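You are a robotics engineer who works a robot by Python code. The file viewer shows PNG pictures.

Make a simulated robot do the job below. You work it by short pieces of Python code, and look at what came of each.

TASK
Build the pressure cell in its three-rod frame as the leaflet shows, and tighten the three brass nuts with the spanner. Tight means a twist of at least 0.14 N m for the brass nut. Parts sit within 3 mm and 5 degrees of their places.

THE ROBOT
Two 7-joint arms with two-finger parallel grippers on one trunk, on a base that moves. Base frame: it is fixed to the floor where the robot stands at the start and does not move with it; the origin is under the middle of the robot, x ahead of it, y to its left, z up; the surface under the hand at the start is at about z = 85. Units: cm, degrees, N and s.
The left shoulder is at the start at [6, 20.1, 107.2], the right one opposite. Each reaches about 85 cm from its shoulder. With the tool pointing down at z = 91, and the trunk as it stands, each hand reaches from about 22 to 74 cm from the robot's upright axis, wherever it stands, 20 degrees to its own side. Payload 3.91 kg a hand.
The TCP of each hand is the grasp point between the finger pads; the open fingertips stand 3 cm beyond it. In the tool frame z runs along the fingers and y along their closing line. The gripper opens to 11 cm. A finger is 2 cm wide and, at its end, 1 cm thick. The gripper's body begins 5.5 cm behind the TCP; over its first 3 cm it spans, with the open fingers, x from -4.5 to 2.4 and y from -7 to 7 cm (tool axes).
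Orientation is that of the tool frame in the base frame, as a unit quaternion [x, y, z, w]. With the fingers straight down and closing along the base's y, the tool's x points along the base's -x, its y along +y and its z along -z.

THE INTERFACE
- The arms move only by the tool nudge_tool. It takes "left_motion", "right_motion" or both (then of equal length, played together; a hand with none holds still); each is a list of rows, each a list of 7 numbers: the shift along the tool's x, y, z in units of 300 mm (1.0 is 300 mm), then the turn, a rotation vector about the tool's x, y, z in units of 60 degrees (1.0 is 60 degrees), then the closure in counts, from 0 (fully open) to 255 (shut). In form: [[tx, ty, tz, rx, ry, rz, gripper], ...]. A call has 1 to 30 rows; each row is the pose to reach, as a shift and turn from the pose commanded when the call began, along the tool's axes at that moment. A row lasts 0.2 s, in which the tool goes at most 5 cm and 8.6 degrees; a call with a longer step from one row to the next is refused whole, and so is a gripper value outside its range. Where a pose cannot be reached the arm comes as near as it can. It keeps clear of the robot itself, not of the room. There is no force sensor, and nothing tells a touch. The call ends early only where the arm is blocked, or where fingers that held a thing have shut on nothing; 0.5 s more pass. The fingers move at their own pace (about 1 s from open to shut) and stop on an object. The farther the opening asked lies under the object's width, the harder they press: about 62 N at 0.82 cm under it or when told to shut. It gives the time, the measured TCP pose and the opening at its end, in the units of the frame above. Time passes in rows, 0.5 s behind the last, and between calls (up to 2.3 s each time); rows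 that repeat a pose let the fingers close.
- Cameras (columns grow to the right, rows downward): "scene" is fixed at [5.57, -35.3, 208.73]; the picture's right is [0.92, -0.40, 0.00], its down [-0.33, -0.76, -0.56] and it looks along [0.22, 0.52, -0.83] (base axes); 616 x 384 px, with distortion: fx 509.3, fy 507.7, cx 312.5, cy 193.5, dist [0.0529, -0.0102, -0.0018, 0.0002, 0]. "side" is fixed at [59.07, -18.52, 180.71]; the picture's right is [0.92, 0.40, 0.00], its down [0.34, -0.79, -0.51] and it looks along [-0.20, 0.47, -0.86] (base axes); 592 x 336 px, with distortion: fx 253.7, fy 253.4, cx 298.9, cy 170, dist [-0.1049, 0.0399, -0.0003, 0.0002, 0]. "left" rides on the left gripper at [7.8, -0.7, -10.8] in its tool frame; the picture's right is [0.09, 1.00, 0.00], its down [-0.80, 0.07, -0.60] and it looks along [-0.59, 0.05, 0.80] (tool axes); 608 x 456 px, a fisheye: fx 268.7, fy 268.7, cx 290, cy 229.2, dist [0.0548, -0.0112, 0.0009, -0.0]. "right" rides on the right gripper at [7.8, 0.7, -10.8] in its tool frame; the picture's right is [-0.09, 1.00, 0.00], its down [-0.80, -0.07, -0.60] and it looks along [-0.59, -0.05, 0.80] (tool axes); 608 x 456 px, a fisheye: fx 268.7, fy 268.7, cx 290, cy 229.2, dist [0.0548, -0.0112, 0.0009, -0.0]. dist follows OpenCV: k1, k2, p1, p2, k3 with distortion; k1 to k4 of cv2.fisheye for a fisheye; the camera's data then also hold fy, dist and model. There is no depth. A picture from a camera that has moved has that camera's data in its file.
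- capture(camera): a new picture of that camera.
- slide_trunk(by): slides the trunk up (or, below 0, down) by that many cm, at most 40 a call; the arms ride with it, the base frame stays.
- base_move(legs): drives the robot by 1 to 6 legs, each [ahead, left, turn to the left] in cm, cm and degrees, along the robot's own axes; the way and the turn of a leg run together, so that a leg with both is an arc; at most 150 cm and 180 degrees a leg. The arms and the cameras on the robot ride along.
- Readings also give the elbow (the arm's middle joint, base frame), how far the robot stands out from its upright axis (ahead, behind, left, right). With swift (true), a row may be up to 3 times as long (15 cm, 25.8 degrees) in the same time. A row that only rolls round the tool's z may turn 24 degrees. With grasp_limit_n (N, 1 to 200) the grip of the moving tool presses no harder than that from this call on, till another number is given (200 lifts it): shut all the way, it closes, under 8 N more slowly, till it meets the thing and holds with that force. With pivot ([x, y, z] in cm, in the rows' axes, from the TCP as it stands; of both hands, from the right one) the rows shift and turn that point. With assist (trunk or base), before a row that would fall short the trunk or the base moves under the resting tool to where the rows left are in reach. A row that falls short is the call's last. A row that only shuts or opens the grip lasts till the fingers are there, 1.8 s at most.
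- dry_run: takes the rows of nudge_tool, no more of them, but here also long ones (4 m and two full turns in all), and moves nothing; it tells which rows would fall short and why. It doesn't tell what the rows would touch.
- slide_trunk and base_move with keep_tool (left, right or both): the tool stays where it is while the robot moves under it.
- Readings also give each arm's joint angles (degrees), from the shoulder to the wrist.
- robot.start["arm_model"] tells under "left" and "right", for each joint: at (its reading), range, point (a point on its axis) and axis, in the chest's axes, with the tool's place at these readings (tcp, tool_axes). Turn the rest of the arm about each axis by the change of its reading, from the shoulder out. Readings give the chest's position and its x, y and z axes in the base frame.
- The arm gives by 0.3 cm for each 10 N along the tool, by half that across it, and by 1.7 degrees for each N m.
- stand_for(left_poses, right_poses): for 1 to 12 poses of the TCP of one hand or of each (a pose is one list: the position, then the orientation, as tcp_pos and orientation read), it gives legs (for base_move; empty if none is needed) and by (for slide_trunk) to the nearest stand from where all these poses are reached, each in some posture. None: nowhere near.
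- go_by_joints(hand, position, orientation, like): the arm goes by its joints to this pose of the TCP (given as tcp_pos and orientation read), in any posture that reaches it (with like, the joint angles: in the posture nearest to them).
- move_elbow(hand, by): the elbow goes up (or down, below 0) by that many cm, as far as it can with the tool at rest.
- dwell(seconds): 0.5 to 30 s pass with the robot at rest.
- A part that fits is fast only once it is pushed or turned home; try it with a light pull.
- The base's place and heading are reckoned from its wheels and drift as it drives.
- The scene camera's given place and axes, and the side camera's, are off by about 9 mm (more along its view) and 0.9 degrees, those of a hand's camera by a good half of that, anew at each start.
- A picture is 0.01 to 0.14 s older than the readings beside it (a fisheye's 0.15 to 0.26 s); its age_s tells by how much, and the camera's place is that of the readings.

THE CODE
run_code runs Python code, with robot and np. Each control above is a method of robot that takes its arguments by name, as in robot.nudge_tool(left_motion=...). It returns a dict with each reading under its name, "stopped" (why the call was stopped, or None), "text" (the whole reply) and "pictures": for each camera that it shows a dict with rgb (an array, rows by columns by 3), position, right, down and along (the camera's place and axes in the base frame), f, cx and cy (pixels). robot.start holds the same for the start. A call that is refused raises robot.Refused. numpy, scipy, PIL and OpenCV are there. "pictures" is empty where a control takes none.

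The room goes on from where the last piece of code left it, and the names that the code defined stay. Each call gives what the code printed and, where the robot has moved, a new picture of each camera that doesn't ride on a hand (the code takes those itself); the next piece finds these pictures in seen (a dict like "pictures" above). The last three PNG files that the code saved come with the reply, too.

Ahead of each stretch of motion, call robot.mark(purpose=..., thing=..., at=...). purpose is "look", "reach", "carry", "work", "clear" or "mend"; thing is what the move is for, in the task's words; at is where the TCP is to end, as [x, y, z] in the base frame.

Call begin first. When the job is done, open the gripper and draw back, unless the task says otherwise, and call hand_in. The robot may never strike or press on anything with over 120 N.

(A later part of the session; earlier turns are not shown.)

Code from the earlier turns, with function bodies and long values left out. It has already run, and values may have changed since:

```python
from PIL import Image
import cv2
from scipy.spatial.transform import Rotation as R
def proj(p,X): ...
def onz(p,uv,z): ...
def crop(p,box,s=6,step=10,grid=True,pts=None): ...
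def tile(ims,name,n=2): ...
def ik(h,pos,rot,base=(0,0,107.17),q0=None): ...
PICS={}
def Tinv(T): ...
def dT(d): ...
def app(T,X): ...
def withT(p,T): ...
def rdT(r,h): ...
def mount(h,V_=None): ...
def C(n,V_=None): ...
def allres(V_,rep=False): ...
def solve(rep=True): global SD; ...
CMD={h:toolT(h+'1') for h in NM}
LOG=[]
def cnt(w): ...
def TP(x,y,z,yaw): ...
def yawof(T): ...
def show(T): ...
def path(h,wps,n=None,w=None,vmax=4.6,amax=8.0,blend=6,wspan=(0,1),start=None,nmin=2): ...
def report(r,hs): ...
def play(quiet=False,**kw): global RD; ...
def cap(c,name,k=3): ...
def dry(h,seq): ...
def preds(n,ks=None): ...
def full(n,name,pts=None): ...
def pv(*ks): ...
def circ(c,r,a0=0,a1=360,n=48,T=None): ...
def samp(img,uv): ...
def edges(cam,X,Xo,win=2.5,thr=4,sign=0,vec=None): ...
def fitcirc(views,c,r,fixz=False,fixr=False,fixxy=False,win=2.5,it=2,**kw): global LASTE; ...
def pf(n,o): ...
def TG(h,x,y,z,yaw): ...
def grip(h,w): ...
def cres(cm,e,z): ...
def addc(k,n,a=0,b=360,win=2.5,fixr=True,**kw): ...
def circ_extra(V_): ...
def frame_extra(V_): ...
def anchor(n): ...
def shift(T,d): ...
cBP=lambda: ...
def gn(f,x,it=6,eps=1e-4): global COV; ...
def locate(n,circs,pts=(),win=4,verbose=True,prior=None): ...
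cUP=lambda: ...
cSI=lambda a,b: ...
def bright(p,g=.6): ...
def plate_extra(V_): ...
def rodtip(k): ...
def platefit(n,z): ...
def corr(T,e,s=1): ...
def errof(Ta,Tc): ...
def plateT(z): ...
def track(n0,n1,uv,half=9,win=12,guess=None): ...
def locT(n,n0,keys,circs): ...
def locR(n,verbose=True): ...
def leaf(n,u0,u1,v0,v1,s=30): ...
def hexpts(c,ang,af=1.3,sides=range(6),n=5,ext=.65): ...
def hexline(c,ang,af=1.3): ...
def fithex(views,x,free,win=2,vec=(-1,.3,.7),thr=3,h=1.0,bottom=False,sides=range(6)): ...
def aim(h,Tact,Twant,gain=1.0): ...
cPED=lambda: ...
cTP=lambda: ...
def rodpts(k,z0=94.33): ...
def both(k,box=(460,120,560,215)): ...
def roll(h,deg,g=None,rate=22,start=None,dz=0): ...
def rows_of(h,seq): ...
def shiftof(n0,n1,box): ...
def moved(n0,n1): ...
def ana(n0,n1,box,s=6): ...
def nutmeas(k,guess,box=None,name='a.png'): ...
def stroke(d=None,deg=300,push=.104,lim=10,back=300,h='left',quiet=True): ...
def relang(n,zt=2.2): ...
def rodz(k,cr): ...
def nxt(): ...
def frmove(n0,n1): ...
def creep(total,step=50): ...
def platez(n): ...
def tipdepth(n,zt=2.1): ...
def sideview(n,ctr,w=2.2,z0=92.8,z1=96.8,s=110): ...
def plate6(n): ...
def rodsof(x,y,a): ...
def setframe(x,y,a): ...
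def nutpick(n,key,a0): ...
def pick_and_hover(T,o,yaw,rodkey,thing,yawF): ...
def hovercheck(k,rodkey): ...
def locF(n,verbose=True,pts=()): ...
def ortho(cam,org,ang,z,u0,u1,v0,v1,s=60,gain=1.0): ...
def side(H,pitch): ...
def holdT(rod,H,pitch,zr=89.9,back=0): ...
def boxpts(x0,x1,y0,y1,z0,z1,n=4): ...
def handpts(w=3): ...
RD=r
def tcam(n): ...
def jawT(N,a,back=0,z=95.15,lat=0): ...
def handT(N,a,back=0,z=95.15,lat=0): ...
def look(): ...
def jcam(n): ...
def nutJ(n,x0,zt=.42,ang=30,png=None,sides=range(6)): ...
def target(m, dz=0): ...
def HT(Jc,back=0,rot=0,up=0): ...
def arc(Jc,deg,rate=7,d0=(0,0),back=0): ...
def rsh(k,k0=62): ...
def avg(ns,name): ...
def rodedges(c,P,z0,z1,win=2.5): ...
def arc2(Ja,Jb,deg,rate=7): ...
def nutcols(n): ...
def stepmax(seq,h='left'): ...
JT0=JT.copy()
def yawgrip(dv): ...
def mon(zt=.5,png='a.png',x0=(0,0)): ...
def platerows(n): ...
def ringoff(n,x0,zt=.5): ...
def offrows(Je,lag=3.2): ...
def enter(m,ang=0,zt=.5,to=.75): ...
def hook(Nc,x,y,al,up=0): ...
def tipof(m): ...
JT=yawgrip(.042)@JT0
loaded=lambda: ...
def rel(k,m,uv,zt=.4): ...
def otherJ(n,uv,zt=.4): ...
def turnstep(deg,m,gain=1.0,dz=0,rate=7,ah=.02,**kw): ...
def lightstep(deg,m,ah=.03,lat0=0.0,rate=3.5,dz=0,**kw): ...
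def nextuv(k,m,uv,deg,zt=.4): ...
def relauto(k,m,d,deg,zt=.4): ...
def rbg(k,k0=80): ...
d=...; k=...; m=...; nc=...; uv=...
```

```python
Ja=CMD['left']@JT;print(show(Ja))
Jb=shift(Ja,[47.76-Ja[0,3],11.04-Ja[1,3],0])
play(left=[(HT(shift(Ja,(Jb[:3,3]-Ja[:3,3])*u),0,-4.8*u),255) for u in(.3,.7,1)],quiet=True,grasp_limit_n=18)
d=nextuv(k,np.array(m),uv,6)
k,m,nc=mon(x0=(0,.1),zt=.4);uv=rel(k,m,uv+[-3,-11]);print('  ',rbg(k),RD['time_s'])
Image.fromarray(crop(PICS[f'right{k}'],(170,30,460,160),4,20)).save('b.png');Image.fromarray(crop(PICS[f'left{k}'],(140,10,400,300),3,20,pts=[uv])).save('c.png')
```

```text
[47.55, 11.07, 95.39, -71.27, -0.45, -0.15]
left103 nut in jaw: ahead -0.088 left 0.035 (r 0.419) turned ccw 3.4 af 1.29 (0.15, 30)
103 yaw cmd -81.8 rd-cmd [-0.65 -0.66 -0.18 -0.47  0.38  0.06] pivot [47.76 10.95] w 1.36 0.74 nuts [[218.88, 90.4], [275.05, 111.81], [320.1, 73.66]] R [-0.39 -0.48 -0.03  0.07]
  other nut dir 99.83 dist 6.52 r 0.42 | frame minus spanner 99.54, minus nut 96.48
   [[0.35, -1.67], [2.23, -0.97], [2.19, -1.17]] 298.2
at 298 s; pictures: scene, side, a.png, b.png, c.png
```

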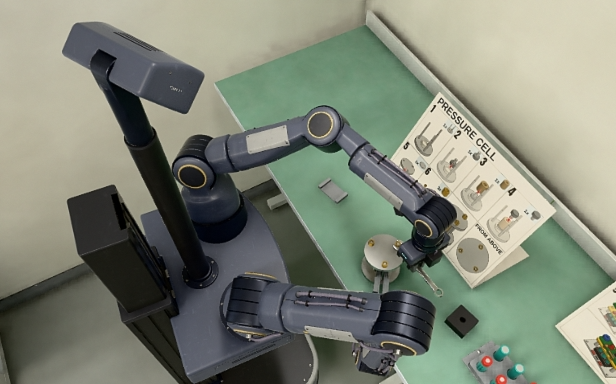

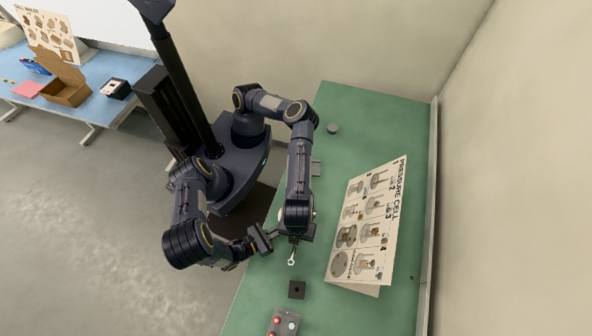

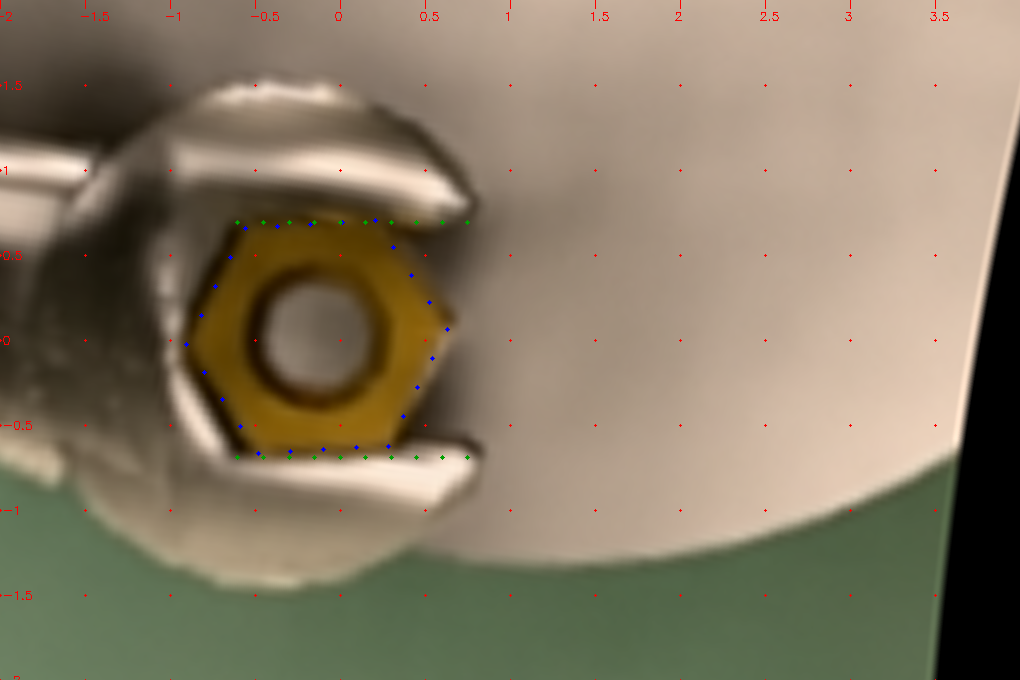

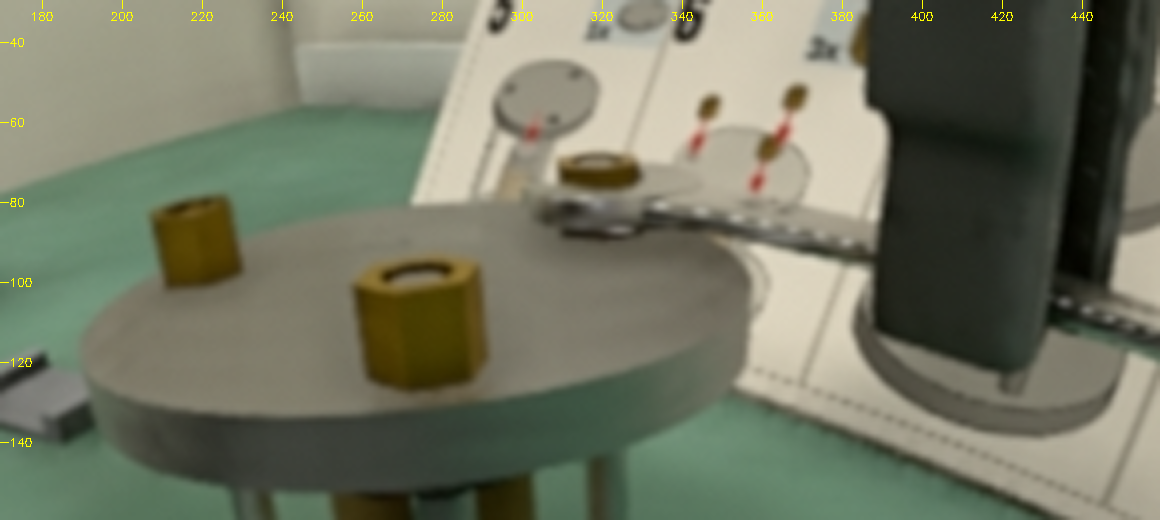

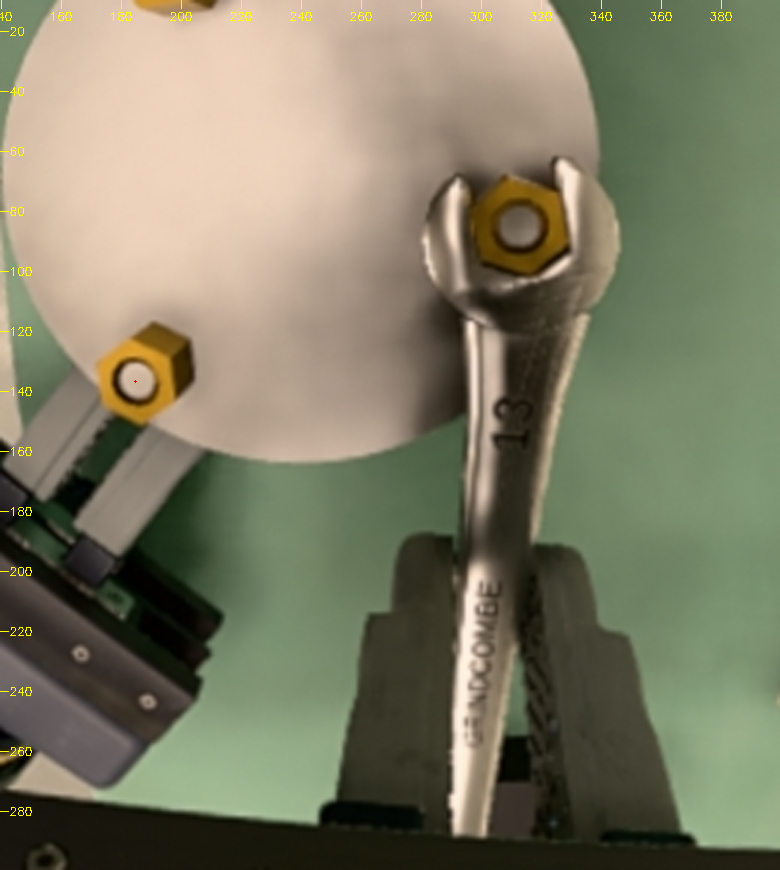

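```python
k,m,nc=mon(x0=(0,.03),zt=.4);uv=rel(k,m,uv);print('  ',rbg(k))
r=robot.capture(camera='left');print({a:b for a,b in r.items() if a not in('pictures',)});print({a:b for a,b in r['pictures']['left'].items() if a!='rgb'})
print(RD['text'])
Image.fromarray(crop(PICS[f'left{k}'],(140,10,400,300),3,20,pts=[uv])).save('c.png')
```

```text
left104 nut in jaw: ahead -0.088 left 0.033 (r 0.418) turned ccw 3.8 af 1.29 (0.11, 29)
104 yaw cmd -81.8 rd-cmd [-0.65 -0.66 -0.18 -0.47  0.38  0.06] pivot [47.76 10.95] w 1.36 0.74 nuts [[218.88, 90.4], [275.05, 111.83], [320.13, 73.66]] R [-0.39 -0.48 -0.03  0.07]
  other nut dir 99.83 dist 6.52 r 0.42 | frame minus spanner 99.54, minus nut 96.04
   [[0.35, -1.67], [2.22, -0.98], [2.19, -1.17]]
{'stopped': None, 'text': 'taken', 'taken': ''}
{'position': array([ 46.79,  11.22, 108.28]), 'right': array([ 0.9756,  0.2196, -0.003 ]), 'down': array([ 0.1786, -0.7851,  0.593 ]), 'along': array([ 0.1279, -0.579 , -0.8052]), 'f': 268.7, 'cx': 290.0, 'cy': 229.2, 'fy': 268.7, 'dist': array([ 0.0548, -0.0112,  0.0009, -0.    ]), 'model': 'fisheye', 'age_s': 0.195}
time_s: 298.2
left_tcp_pos: [48.42, 3.59, 97.45]
left_orientation: [0.658, 0.753, -0.001, 0.0]
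left_width: 1.36
left_joint angles: [-29.9, 77.0, 47.0, 50.7, -57.6, 86.8, -13.1]
left_elbow: [37.08, 32.82, 120.02]
right_tcp_pos: [40.56, 5.31, 90.12]
right_orientation: [0.666, 0.354, 0.579, -0.309]
right_width: 0.74
right_joint angles: [31.6, 47.4, -15.5, 125.2, 83.3, 77.8, -4.4]
right_elbow: [29.66, -14.59, 123.82]
left joints allow a turn about the tool's z of: [160.0, -210.0]
trunk travel left (down, up): [-51.5, 7.5]
robot x, y, heading: [2.59, 25.95, -0.3]
stands out: [51.7, 28.7, 29.5, 47.9]
chest position: [2.83, 25.65, 107.05]
chest axes: [[1.0, -0.005, -0.0015], [0.005, 1.0, 0.0017], [0.0015, -0.0017, 1.0]]
at 298 s; pictures: a.png, c.png
```

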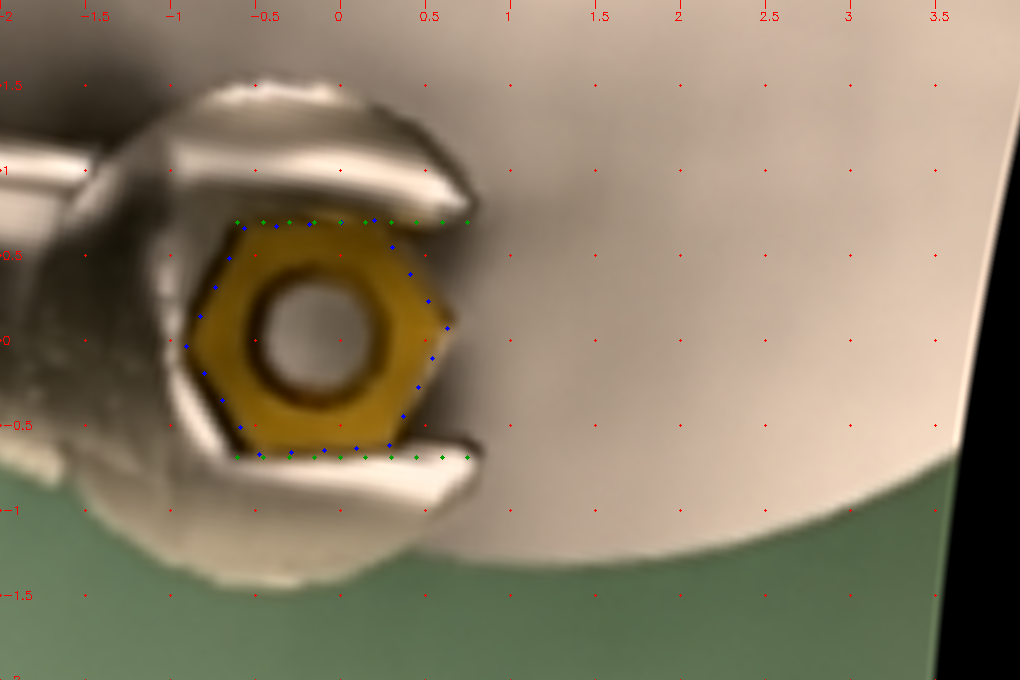

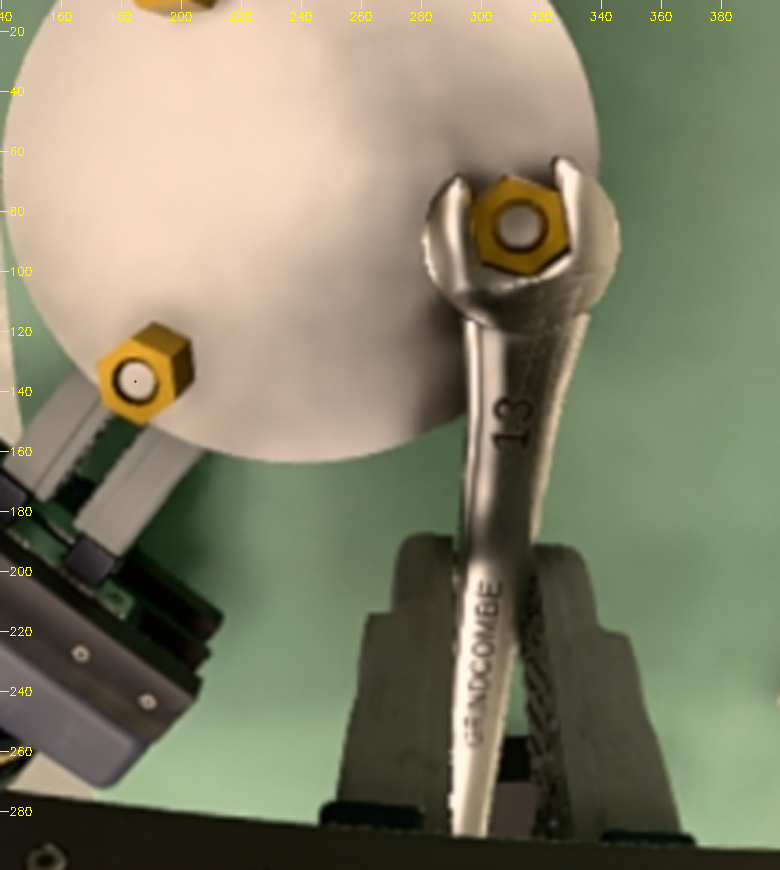

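```python
RD=robot.dwell(seconds=.5);print(RD['time_s'])
k,m,nc=mon(x0=(0,.03),zt=.4);uv=rel(k,m,uv+[-1,-2]);print('  ',rbg(k))
Image.fromarray(crop(PICS[f'left{k}'],(140,10,400,300),3,20,pts=[uv])).save('c.png')
print([(round(yawof(cm['left']),1),r['time_s']) for cm,r in LOG[-30:]])
```

```text
298.7
left105 nut in jaw: ahead -0.111 left 0.047 (r 0.415) turned ccw 1.8 af 1.29 (0.2, 30)
105 yaw cmd -81.8 rd-cmd [-0.64 -0.64 -0.19 -0.47  0.36  0.22] pivot [47.76 10.92] w 1.36 0.74 nuts [[218.86, 90.4], [275.03, 111.83], [320.11, 74.36]] R [-0.38 -0.48 -0.03  0.13]
  other nut dir 98.76 dist 6.51 r 0.42 | frame minus spanner 98.36, minus nut 96.95
   [[0.32, -1.54], [2.28, -1.04], [2.16, -1.26]]
[(np.float64(-28.3), 265.3), (np.float64(-38.6), 266.2), (np.float64(-48.9), 267.0), (np.float64(-59.2), 267.8), (np.float64(-69.5), 268.6), (np.float64(-79.8), 269.4), (np.float64(-90.1), 270.2), (np.float64(92.1), 276.5), (np.float64(93.4), 277.1), (np.float64(94.1), 278.2), (np.float64(79.3), 279.4), (np.float64(77.5), 280.5), (np.float64(60.4), 282.2), (np.float64(43.4), 283.6), (np.float64(28.4), 284.7), (np.float64(13.4), 285.8), (np.float64(-1.6), 287.1), (np.float64(-16.6), 288.3), (np.float64(-28.6), 289.0), (np.float64(-40.6), 289.8), (np.float64(-44.6), 290.5), (np.float64(-48.6), 291.5), (np.float64(-54.6), 292.2), (np.float64(-56.6), 293.5), (np.float64(-62.6), 294.3), (np.float64(-68.6), 295.1), (np.float64(-74.6), 295.8), (np.float64(-80.6), 296.6), (np.float64(-86.6), 297.3), (np.float64(-81.8), 298.2)]
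at 299 s; pictures: scene, side, a.png, c.png
```

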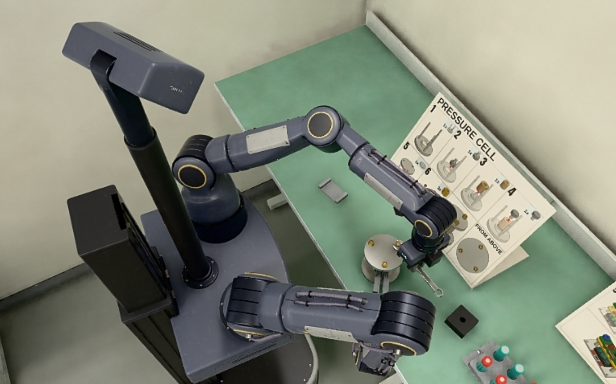

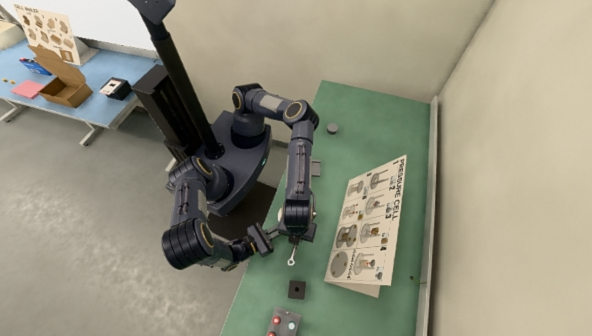

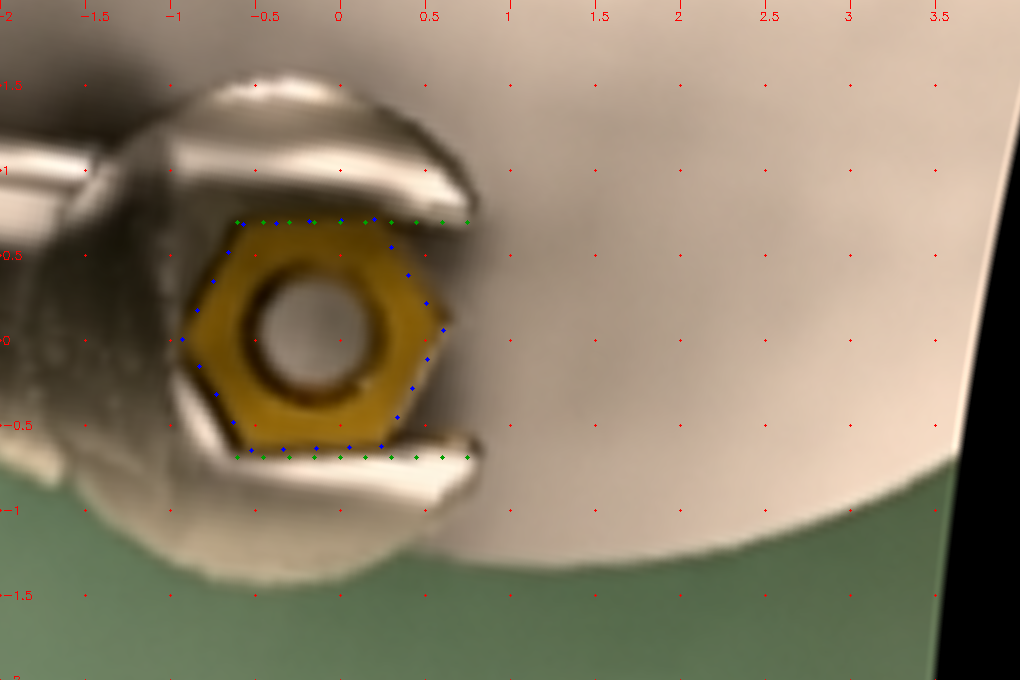

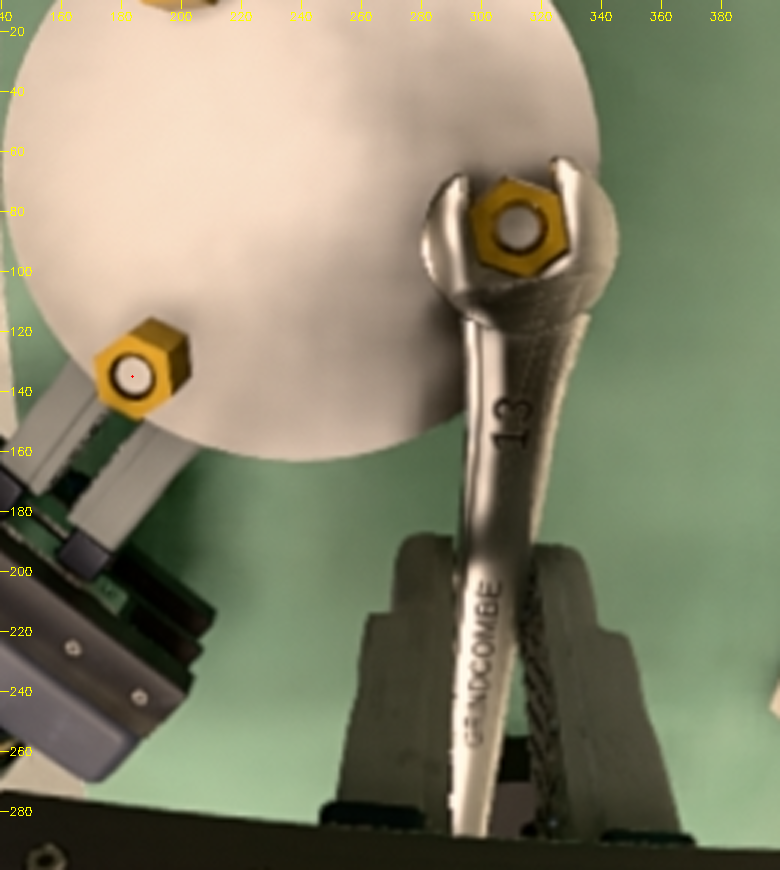

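```python
def nutfull(n,uv,zt,c=None):
    c=jcam(n) if c is None else c;z=np.r_[np.ravel(onz(c,np.array([uv],float),zt)),.41]
    for w in(4,2,1.5):
        e=edges(c,circ(z[:3],z[3],0,360),circ(z[:3],z[3]+.1,0,360),w,5,vec=(1,0,-.6));z[[0,1,3]]=gn(lambda y:cres(c,e,np.array([y[0],y[1],zt,y[2]])),z[[0,1,3]])
    zi=z.copy();zi[3]=.32
    for w in(2,1.5):
        e=edges(c,circ(zi[:3],zi[3],0,360),circ(zi[:3],zi[3]+.1,0,360),w,6,vec=(-.3,-.5,-1));zi[[0,1,3]]=gn(lambda y:cres(c,e,np.array([y[0],y[1],zt,y[2]])),zi[[0,1,3]])
    v=c['position']-z[:3];g=v[:2]/v[2];dep=(zi-z)[:2]@g/(g@g)
    best=None
    for a0 in range(0,60,12):
        sd=[k_ for k_ in range(6) if np.array([np.cos(np.radians(a0+60*k_)),np.sin(np.radians(a0+60*k_))])@g<.03]
        try:
            x,r,mm=fithex([c],[z[0],z[1],zt,a0,1.3],[3],vec=(-1,0,1),sides=sd,win=2.5)
            if best is None or (r+.05)/mm*len(sd)<best[0]: best=((r+.05)/mm*len(sd),x,r,mm)
        except Exception as e_: pass
    return dict(p=z[:2].round(3),r=round(z[3],3),ri=round(zi[3],3),dep=round(dep,3),tan=round(float(np.hypot(*g)),2),n=round(best[1][3]%60,1),res=best[2])
for n,uv1,uv2,uv3 in(('left66',(204,160),(180,27),(315,85)),('left80',(199,159),(176,24),(311,84)),('left105',(184,135),None,(313,86)),('left97',(165,82),None,(308,82)),('left60',None,(416,130),(306,42))):
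    c=C(n) if n=='left60' else jcam(n);zt=95.6 if n=='left60' else .42;yw=0 if n=='left60' else yawof(PICS[n]['Tcmd']@JT)+180
    r3=nutfull(n,uv3,zt,c)
    for nm,u in(('1',uv1),('2',uv2)):
        if u:
            r=nutfull(n,u,zt,c);dd=r['p']-r3['p'];a=np.degrees(np.arctan2(dd[1],dd[0]));print(n,'nut',nm,r,'dir from 3 (cmd frame) %.1f'%(a+yw),'dist %.2f'%np.hypot(*dd),'n minus dir %.1f'%((r['n']-a)%60))
```

```text
left66 nut 1 {'p': array([-2.602,  5.939]), 'r': np.float64(0.416), 'ri': np.float64(0.3), 'dep': np.float64(0.041), 'tan': 0.54, 'n': np.float64(32.1), 'res': 0.22} dir from 3 (cmd frame) 218.1 dist 6.47 n minus dir 39.1
left66 nut 2 {'p': array([3.821, 5.174]), 'r': np.float64(0.414), 'ri': np.float64(0.303), 'dep': np.float64(0.075), 'tan': 0.42, 'n': np.float64(9.2), 'res': 0.1} dir from 3 (cmd frame) 158.2 dist 6.49 n minus dir 16.0
left80 nut 1 {'p': array([-2.479,  6.162]), 'r': np.float64(0.422), 'ri': np.float64(0.302), 'dep': np.float64(0.051), 'tan': 0.55, 'n': np.float64(32.4), 'res': 0.2} dir from 3 (cmd frame) 217.4 dist 6.56 n minus dir 40.3
left80 nut 2 {'p': array([4.012, 5.271]), 'r': np.float64(0.42), 'ri': np.float64(0.306), 'dep': np.float64(0.082), 'tan': 0.44, 'n': np.float64(7.7), 'res': 0.11} dir from 3 (cmd frame) 157.4 dist 6.56 n minus dir 15.5
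left105 nut 1 {'p': array([-1.099,  6.473]), 'r': np.float64(0.416), 'ri': np.float64(0.302), 'dep': np.float64(0.043), 'tan': 0.52, 'n': np.float64(16.7), 'res': 0.15} dir from 3 (cmd frame) 212.3 dist 6.50 n minus dir 37.9
left97 nut 1 {'p': array([1.619, 6.531]), 'r': np.float64(0.417), 'ri': np.float64(0.302), 'dep': np.float64(0.047), 'tan': 0.48, 'n': np.float64(53.2), 'res': 0.21} dir from 3 (cmd frame) 214.8 dist 6.50 n minus dir 37.1
left60 nut 2 {'p': array([40.997, 13.787]), 'r': np.float64(0.425), 'ri': np.float64(0.304), 'dep': np.float64(0.064), 'tan': 0.55, 'n': np.float64(55.2), 'res': 0.12} dir from 3 (cmd frame) 158.3 dist 6.59 n minus dir 16.9
at 299 s; pictures: none, as the robot has not moved
```

```python
JTt=dT([-.05,0,0,0,0,0])@yawgrip(.06)@JT0
JT=JTt.copy()
Je=CMD['left']@JT
off=[(HT(Je,b,r_,u),255) for b,r_,u in((.2,-.8,0),(.8,-1.2,0),(1.5,-1.3,.1),(2.0,-3,1.0))]
wA=HT(Je,1.8,-12,2.2)
PSI=18
JT=JTt@dT([0,0,0,0,PSI,0]);TIPU=.85
def hook(Nc,x,y,al,up=0,s=1): return Nc@dT([x,-y*s,-up,0,0,-al*s])@dT([-TIPU,-.67*s,0,0,0,0])@Tinv(JT)
def tipof(m,s=1):
    a=np.radians(-m[2]*s);d=np.array([TIPU-m[0],-.67-m[1]*s]);return np.round([np.cos(a)*d[0]-np.sin(a)*d[1],np.sin(a)*d[0]+np.cos(a)*d[1],-m[2]*s],3)
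def NF(x,y,z,a): return corr(TP(x,y,z,a),[0,0,0,0,-.45,-.15])
P3=np.array([47.76,10.92]);pol=lambda r,a:r*np.array([np.cos(np.radians(a)),np.sin(np.radians(a))])
P2=P3+pol(6.54,152.3)+[-.03,.1];P1=P3+pol(6.52,212.3)+[0,.05];print(P1,P2)
Nc=NF(*P2,95.27,78.4)
pre=hook(Nc,-1.2,-.95,22,.25,-1)
seq=off+path('left',[wA,hook(Nc,-2.0,-.95,45,1.9,-1),hook(Nc,-1.7,-.95,30,.6,-1),pre],start=off[-1][0],amax=8.3,vmax=4.5)+[(pre,255)]
print(len(seq),stepmax(seq))
for T,g in seq[::2]: print(show(T),app(T,np.array([[7.7,-.5,2.5],[1,0,3],[-9.2,0,2.5]])).round(1).tolist())
dry('left',seq)
for P,a0,a1 in((P2,112,-76),(P1,103,-76)):
    q=[-22,50,25,85,-40,65,150]
    for a in np.linspace(a0,a1,7):
        T=HT(NF(*P,95.27,a));r=ik('left',T[:3,3],R.from_matrix(T[:3,:3]),base=RD['chest position'],q0=q);q=r[0];print(round(a),r,app(T,np.array([[8.1,-1.3,-10.5],[-9.2,0,2.5]])).round(1).tolist())
```

```text
[42.24889285  7.48602268] [41.93952569 14.06006698]
22 [1.43 8.08]
[49.25, 4.08, 97.63, -81.03, -0.45, -0.15] [[47.5, 11.6, 95.1], [49.1, 5.1, 94.6], [50.7, -5.0, 95.1]]
[49.86, 2.92, 97.72, -80.53, -0.45, -0.15] [[48.1, 10.4, 95.2], [49.7, 3.9, 94.7], [51.4, -6.2, 95.2]]
[50.59, 2.69, 98.89, -76.81, -0.45, -0.15] [[48.3, 10.1, 96.4], [50.3, 3.7, 95.9], [52.7, -6.3, 96.4]]
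[51.33, 4.46, 99.93, -62.85, 1.13, -0.34] [[47.4, 11.1, 97.3], [50.9, 5.3, 96.9], [55.6, -3.7, 97.6]]
[50.92, 7.27, 100.2, -47.17, 4.71, -0.07] [[45.5, 12.6, 97.2], [50.5, 8.0, 97.2], [57.4, 0.5, 98.2]]
[50.51, 10.08, 100.47, -31.56, 8.05, 1.17] [[44.1, 13.7, 97.1], [50.1, 10.7, 97.4], [58.6, 5.3, 99.0]]
[50.09, 12.89, 100.73, -15.92, 10.91, 3.27] [[43.1, 14.6, 96.9], [49.7, 13.3, 97.6], [59.3, 10.6, 99.8]]
[49.68, 15.71, 101.0, -0.14, 13.04, 6.07] [[42.8, 15.5, 96.8], [49.4, 16.0, 97.9], [59.2, 16.0, 100.7]]
[49.22, 18.39, 101.14, 15.89, 14.02, 9.4] [[42.9, 16.3, 96.5], [49.0, 18.6, 98.0], [58.3, 21.2, 101.3]]
[48.19, 19.79, 100.06, 32.02, 11.34, 13.08] [[42.7, 16.0, 95.4], [48.0, 20.0, 96.9], [56.1, 25.0, 100.3]]
[47.47, 20.03, 99.65, 40.08, 9.37, 14.6] [[42.6, 15.6, 95.0], [47.2, 20.2, 96.5], [54.6, 26.3, 99.9]]
every row is in reach
112 (array([-29.,  53.,  24.,  83., -36.,  86., 163.]), np.float64(0.0), array([ 32.,  41., 131.])) [[44.6, 9.4, 106.9], [40.1, 29.4, 99.8]]
81 (array([-31.,  53.,  22.,  82., -43.,  83., 134.]), np.float64(0.0), array([ 32.,  40., 131.])) [[41.8, 8.7, 106.9], [48.3, 28.1, 99.7]]
49 (array([-32.,  53.,  22.,  82., -49.,  76., 106.]), np.float64(0.0), array([ 32.,  39., 131.])) [[39.0, 9.7, 107.0], [54.7, 22.8, 99.7]]
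18 (array([-32.,  53.,  23.,  84., -53.,  67.,  79.]), np.float64(0.0), array([ 32.,  39., 131.])) [[37.2, 11.9, 107.0], [57.4, 14.9, 99.7]]
-13 (array([-31.,  52.,  26.,  86., -53.,  58.,  50.]), np.float64(0.0), array([ 32.,  40., 131.])) [[36.7, 14.7, 107.0], [55.5, 6.8, 99.7]]
-45 (array([-28.,  52.,  30.,  88., -49.,  52.,  18.]), np.float64(0.0), array([ 32.,  41., 131.])) [[37.8, 17.4, 107.0], [49.8, 0.8, 99.8]]
-76 (array([-24.,  52.,  35.,  90., -42.,  51., -16.]), np.float64(0.0), array([ 33.,  43., 130.])) [[40.2, 19.1, 106.9], [41.7, -1.3, 99.9]]
103 (array([-36.,  61.,  24.,  69., -37.,  90., 155.]), np.float64(0.0), array([ 33.,  35., 128.])) [[44.1, 2.5, 106.9], [42.8, 22.9, 99.8]]
73 (array([-38.,  62.,  21.,  68., -44.,  86., 127.]), np.float64(0.0), array([ 32.,  34., 128.])) [[41.4, 2.3, 106.9], [50.4, 20.6, 99.7]]
43 (array([-39.,  62.,  21.,  68., -49.,  79., 100.]), np.float64(0.0), array([ 32.,  33., 129.])) [[38.9, 3.4, 107.0], [55.8, 14.8, 99.7]]
14 (array([-39.,  61.,  22.,  70., -52.,  71.,  73.]), np.float64(0.0), array([ 32.,  34., 129.])) [[37.3, 5.7, 107.0], [57.7, 7.1, 99.7]]
-16 (array([-37.,  61.,  25.,  72., -52.,  62.,  46.]), np.float64(0.0), array([ 32.,  34., 129.])) [[37.1, 8.4, 107.0], [55.5, -0.5, 99.7]]
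-46 (array([-35.,  61.,  30.,  75., -49.,  57.,  17.]), np.float64(0.0), array([ 33.,  36., 128.])) [[38.2, 10.9, 107.0], [49.7, -6.0, 99.8]]
-76 (array([-31.,  61.,  35.,  77., -43.,  56., -15.]), np.float64(0.0), array([ 34.,  37., 128.])) [[40.5, 12.5, 106.9], [42.0, -7.9, 99.9]]
at 299 s; pictures: scene, side
```

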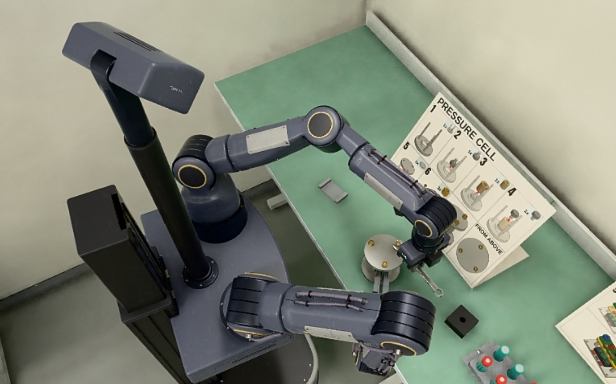

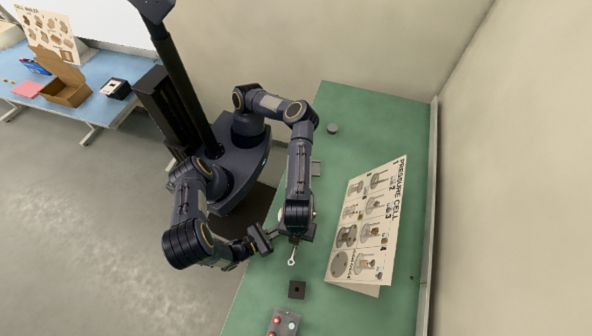

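```python
robot.mark(purpose='carry',thing='spanner, to the second brass nut',at=pre[:3,3].round(1).tolist())
play(left=seq,grasp_limit_n=30)
k=look()
def jawview(n,png=None,s=170):
    c=withT(PICS[n],TP(0,0,0,180)@Tinv(JTt)@mount('left'));im=ortho(c,(0,0),0,0,-2.5,3.5,-2,2,s=s)
    for v in(-.69,.69):
        for u in np.arange(-.6,.8,.15): cv2.circle(im,(int((u+2.5)*s),int((2-v)*s)),2,(0,160,0),-1)
    for u,v in((-.9,0),(.82,.69),(.82,-.69)): cv2.circle(im,(int((u+2.5)*s),int((2-v)*s)),2,(0,0,255),-1)
    if png: Image.fromarray(im).save(png)
    return im
jawview(f'left{k}','a.png');full(f'left{k}','c.png',pts=[])
Image.fromarray(crop(PICS[f'right{k}'],(150,10,390,160),5,20)).save('b.png');print(k,nutcols(f'right{k}'),rbg(k))
```

```text
left cmd [47.47, 20.03, 99.65, 40.08, 9.37, 14.6] rd [47.03, 19.45, 99.46, 39.73, 9.77, 14.7] d [-0.44 -0.58 -0.19] w 1.31 q [-28.5, 52.1, 24.7, 84.2, -51.2, 78.1, 112.4]
t 303.2 stopped None chest [2.83, 25.69, 107.07]
106 [[218.89, 90.4, 385.49], [274.81, 111.43, 821.85], [319.4, 79.92, 314.32]] [[0.23, -1.25], [2.12, -0.97], [1.85, -1.71]]
at 303 s; pictures: scene, side, a.png, c.png, b.png
```

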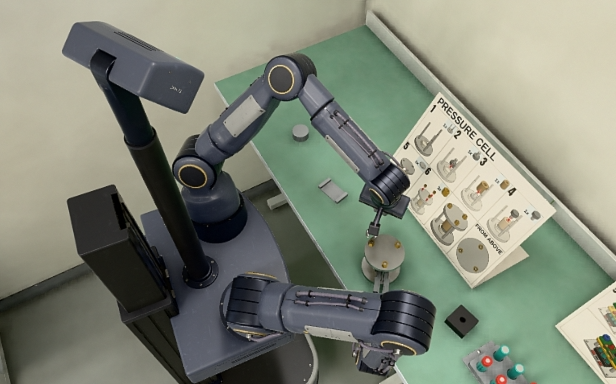

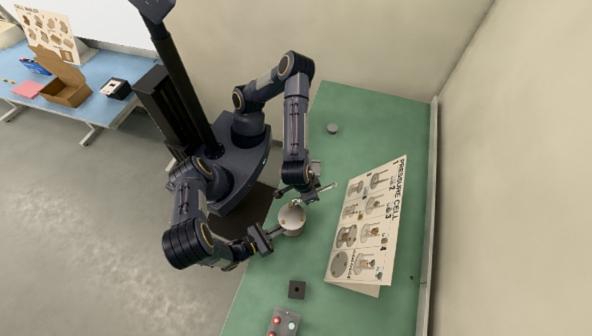

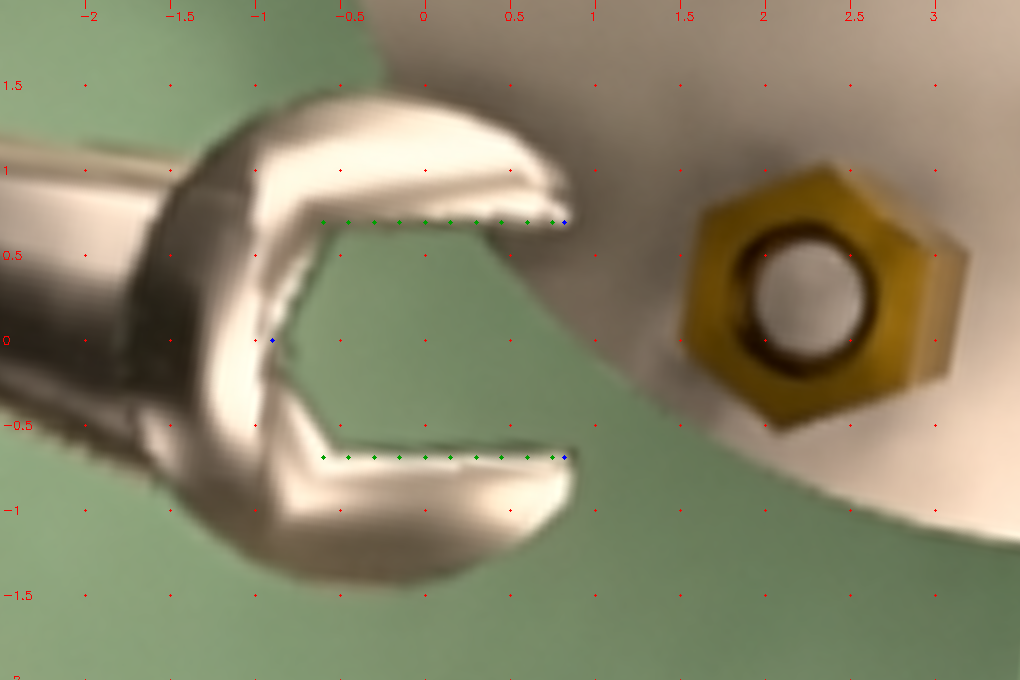

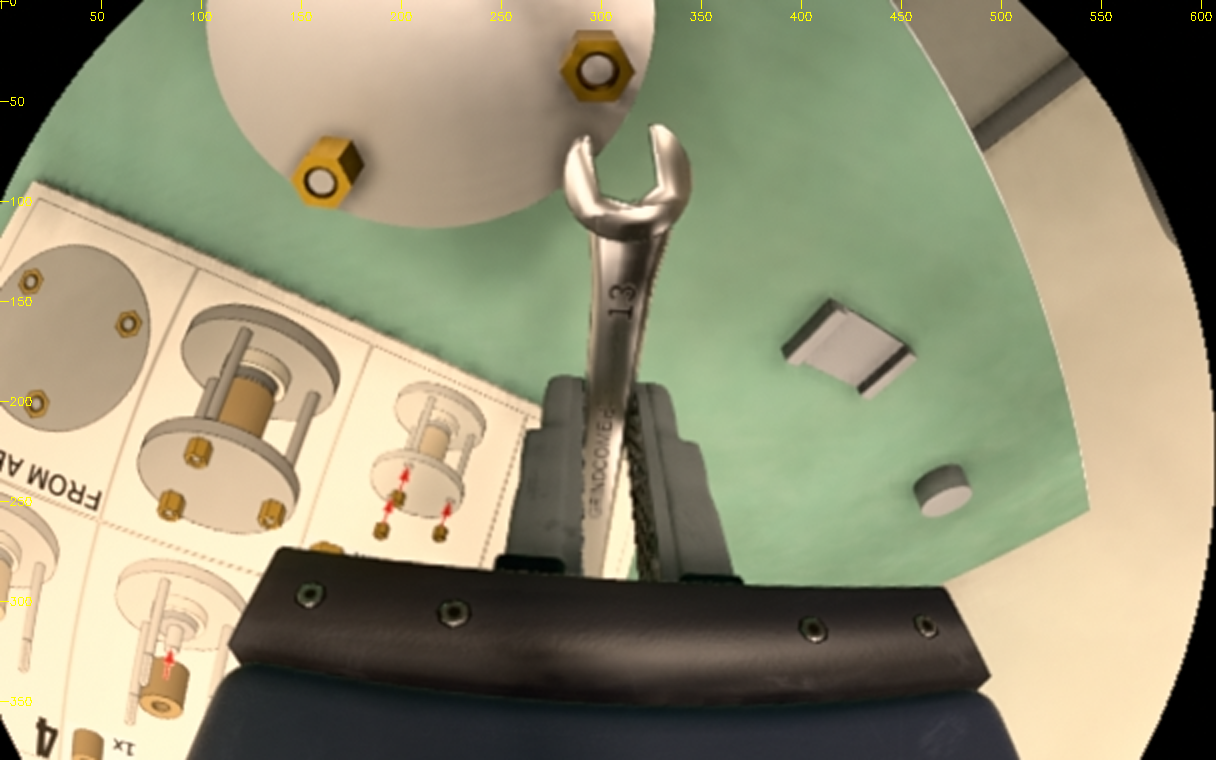

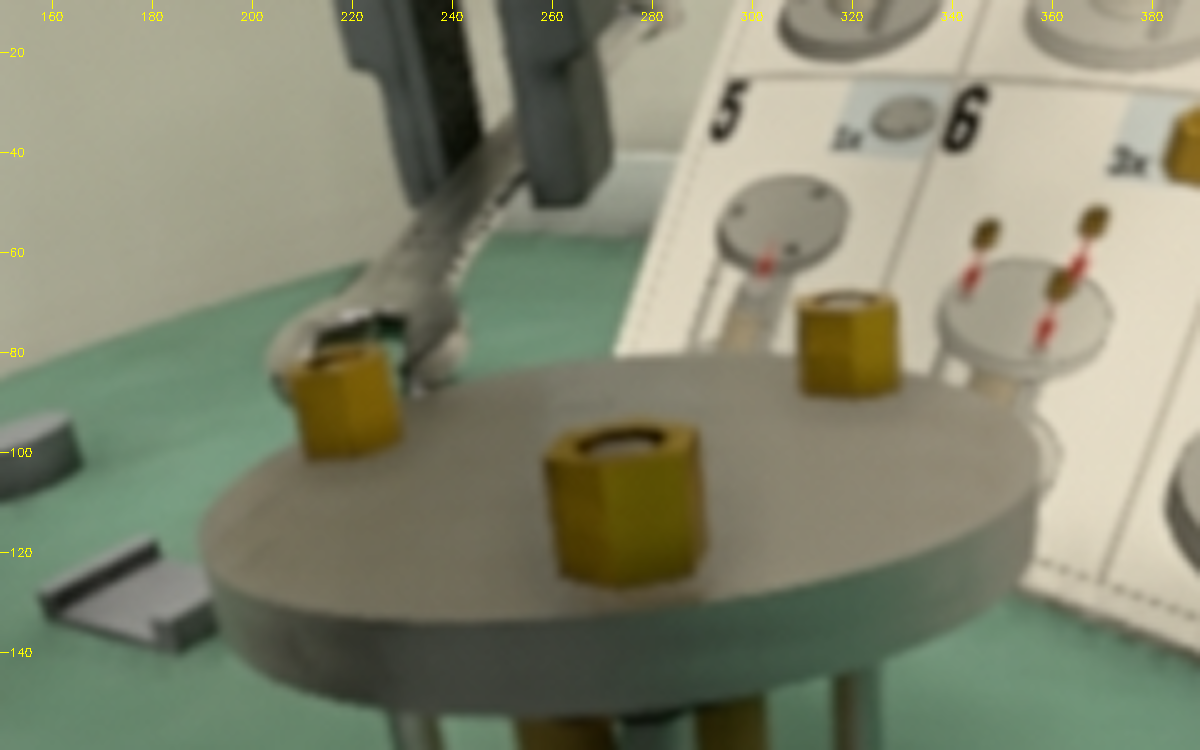

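```python
JTt=dT([-.015,0,0,0,0,0])@yawgrip(.068)@JT0;JT=JTt@dT([0,0,0,0,PSI,0])
n=f'left{k}';c=jcam(n);print(c['position'])
for zt in(.1,.25,.4):
    r2=nutfull(n,(299,34),zt);r3=nutfull(n,(160,91),zt-.11);print(zt,r2,r3,np.hypot(*(r2['p']-r3['p'])).round(3))
def platefit(n,ctr,zp):
    c=jcam(n);z=np.array([*ctr,zp,5.02])
    for w in(6,3,1.5):
        e=edges(c,circ(z[:3],z[3],0,360,120),circ(z[:3],z[3]+.1,0,360,120),w,3,vec=(-1,.7,0));e=e[(e[:,1]>3)]
        for sc in(2,.5):
            W=1/np.sqrt(1+(cres(c,e,z)/sc)**2);z[:3]=gn(lambda y:cres(c,e,np.r_[y,5.02])*W,z[:3])
    return z.round(3),len(e),np.median(np.abs(cres(c,e,z))).round(2)
dd=r3['p']-r2['p'];a=np.degrees(np.arctan2(dd[1],dd[0]));print(platefit(n,r2['p']+pol(3.79,a-30),-1.0))
print(show(rdT(RD,'left')@JT))
m=nutJ(n,r2['p'],zt=.25,png='a.png',ang=52,sides=[0,1,2,3,4]);print(tipof(m,-1))
tile([crop(PICS[n],(140,60,190,110),10,10),crop(PICS[n],(274,8,324,58),10,10)],'b.png')
```

```text
[ 5.27045624  0.56892526 11.652725  ]
0.1 {'p': array([2.277, 0.255]), 'r': np.float64(0.432), 'ri': np.float64(0.308), 'dep': np.float64(0.148), 'tan': 0.26, 'n': np.float64(50.3), 'res': 0.08} {'p': array([1.409, 6.882]), 'r': np.float64(0.426), 'ri': np.float64(0.312), 'dep': np.float64(0.026), 'tan': 0.63, 'n': np.float64(33.2), 'res': 0.15} 6.684
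0.25 {'p': array([2.316, 0.259]), 'r': np.float64(0.426), 'ri': np.float64(0.304), 'dep': np.float64(0.146), 'tan': 0.26, 'n': np.float64(49.3), 'res': 0.28} {'p': array([1.459, 6.8  ]), 'r': np.float64(0.421), 'ri': np.float64(0.308), 'dep': np.float64(0.025), 'tan': 0.63, 'n': np.float64(32.1), 'res': 0.08} 6.597
0.4 {'p': array([2.354, 0.263]), 'r': np.float64(0.421), 'ri': np.float64(0.3), 'dep': np.float64(0.144), 'tan': 0.26, 'n': np.float64(47.0), 'res': 0.39} {'p': array([1.508, 6.719]), 'r': np.float64(0.415), 'ri': np.float64(0.304), 'dep': np.float64(0.025), 'tan': 0.63, 'n': np.float64(32.1), 'res': 0.13} 6.511
(array([ 3.742,  3.81 , -1.064,  5.02 ]), 61, np.float64(0.07))
[42.57, 15.56, 95.27, 56.09, -0.11, 0.01]
left106 nut in jaw: ahead 2.317 left 0.259 (r 0.426) turned ccw 20.3 af 1.27 (0.19, 25)
[-1.234 -0.893 20.252]
at 303 s; pictures: a.png, b.png
```

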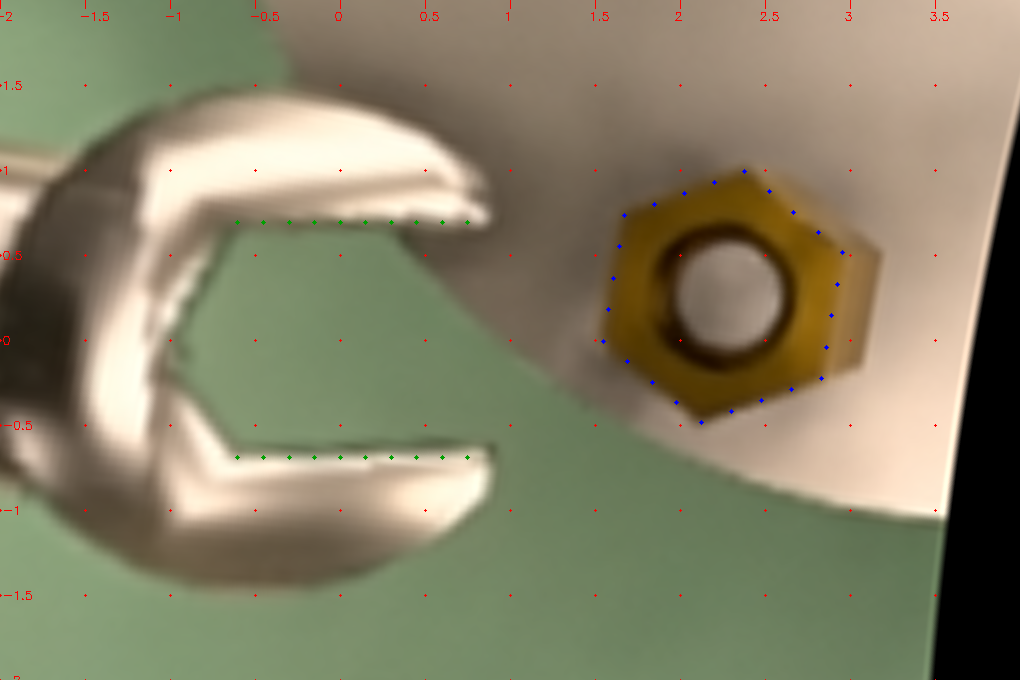

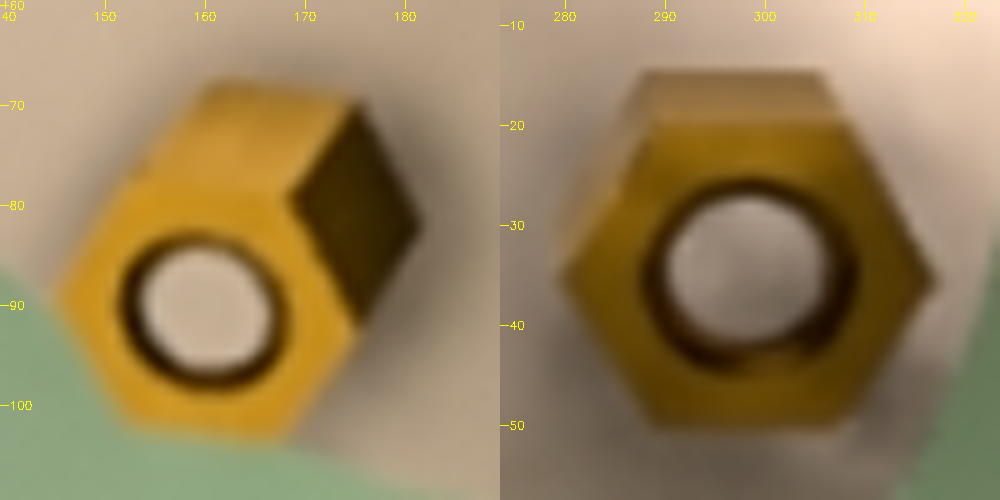

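```python
def nutP(n,x0,zt,png='a.png',ang=30):
    c=jcam(n);z=np.array([x0[0],x0[1],zt,.42])
    for w in (5,2,1.5):
        e=edges(c,circ(z[:3],z[3],0,360),circ(z[:3],z[3]+.1,0,360),w,5,vec=(1,0,-.6))
        for sc in(2,.4):
            W=1/np.sqrt(1+(cres(c,e,z)/sc)**2);z[[0,1,3]]=gn(lambda y:cres(c,e,np.array([y[0],y[1],zt,y[2]]))*W,z[[0,1,3]])
    def model(y):
        o=[];ctr=np.array([y[0],y[1],zt])
        for X,nn in hexpts(ctr,y[2],y[3],n=7,ext=.7):
            if nn@(c['position']-X[3])>0: X=X-[0,0,1.2]
            o.append((X,nn))
        return o
    best=None
    for a0 in(ang-10,ang,ang+10):
        y=np.array([z[0],z[1],a0,1.3])
        try:
            for w in(2.5,1.5,1.5):
                E=[edges(c,X,X+.1*nn,w,3,vec=(-.3,0,1)) for X,nn in model(y)]
                def f(v):
                    r=[]
                    for (X,nn),e in zip(model(v),E):
                        if len(e):u=proj(c,X[[0,-1]]);t=u[1]-u[0];t/=np.linalg.norm(t);r+=list((e-u[0])@[t[1],-t[0]])
                    return np.r_[r,(v[:2]-z[:2])*20]
                for j in range(2):
                    W=1/np.sqrt(1+(f(y)/(.8 if w>2 else .3))**2);y=gn(lambda v:f(v)*W,y,3)
            sc=(np.median(np.abs(f(y)))+.05)/len(W)
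            if best is None or sc<best[0]:best=(sc,y,len(W),np.median(np.abs(f(y))))
        except Exception as e_: pass
    y=best[1];print(n,'ring ahead %.3f left %.3f r %.3f | hex %.3f %.3f turned %.1f af %.2f (%d, %.2f)'%(z[0],z[1],z[3],y[0],y[1],y[2]%60-30,y[3],best[2],best[3]))
    if png:
        s=170;im=jawview(n,s=s);ct=withT(PICS[n],TP(0,0,0,180)@Tinv(JTt)@mount('left'))
        for X in onz(ct,proj(c,np.vstack([X for X,_ in model(y)]+[circ(z[:3],z[3],0,330,12)])),0): cv2.circle(im,(int((X[0]+2.5)*s),int((2-X[1])*s)),2,(0,0,255),-1)
        Image.fromarray(im).save(png)
    return z[0],z[1],y[2]%60-30
m=nutP(n,(2.3,.26),.25,ang=50,png=None);print(tipof(m,-1))
Nc=target(m,dz=.28)
robot.mark(purpose='work',thing='spanner onto the second brass nut',at=HT(Nc)[:3,3].round(1).tolist())
play(left=[(hook(Nc,x,y,a,u,-1),255) for x,y,a,u in((-.95,-.93,18.6,.15),(-.6,-.97,16.6,.03),(-.47,-.97,15.8,0),(-.47,-.97,15.8,0))])
k=look();m=nutP(f'left{k}',(1.55,-.1),.5,ang=45);print(tipof(m,-1))
Image.fromarray(crop(PICS[f'right{k}'],(170,40,330,130),7,20)).save('b.png')
print(platefit(f'left{k}',np.array(m[:2])+pol(3.79,63),-.8))
```

```text
left106 ring ahead 2.316 left 0.259 r 0.426 | hex 2.318 0.260 turned 20.0 af 1.29 (44, 0.06)
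[-1.237 -0.888 20.01 ]
left cmd [46.99, 19.57, 99.38, 44.28, 8.26, 15.28] rd [46.39, 19.02, 99.27, 43.34, 8.85, 15.81] d [-0.6  -0.55 -0.11] w 1.32 q [-29.1, 53.3, 25.3, 83.2, -51.0, 80.0, 116.6]
t 304.3 stopped None chest [2.74, 25.75, 107.07]
left107 ring ahead 1.576 left -0.118 r 0.431 | hex 1.590 -0.113 turned 14.3 af 1.32 (43, 0.10)
[-0.508 -0.943 14.343]
(array([ 3.385,  3.304, -0.667,  5.02 ]), 55, np.float64(0.05))
at 304 s; pictures: scene, side, a.png, b.png
```

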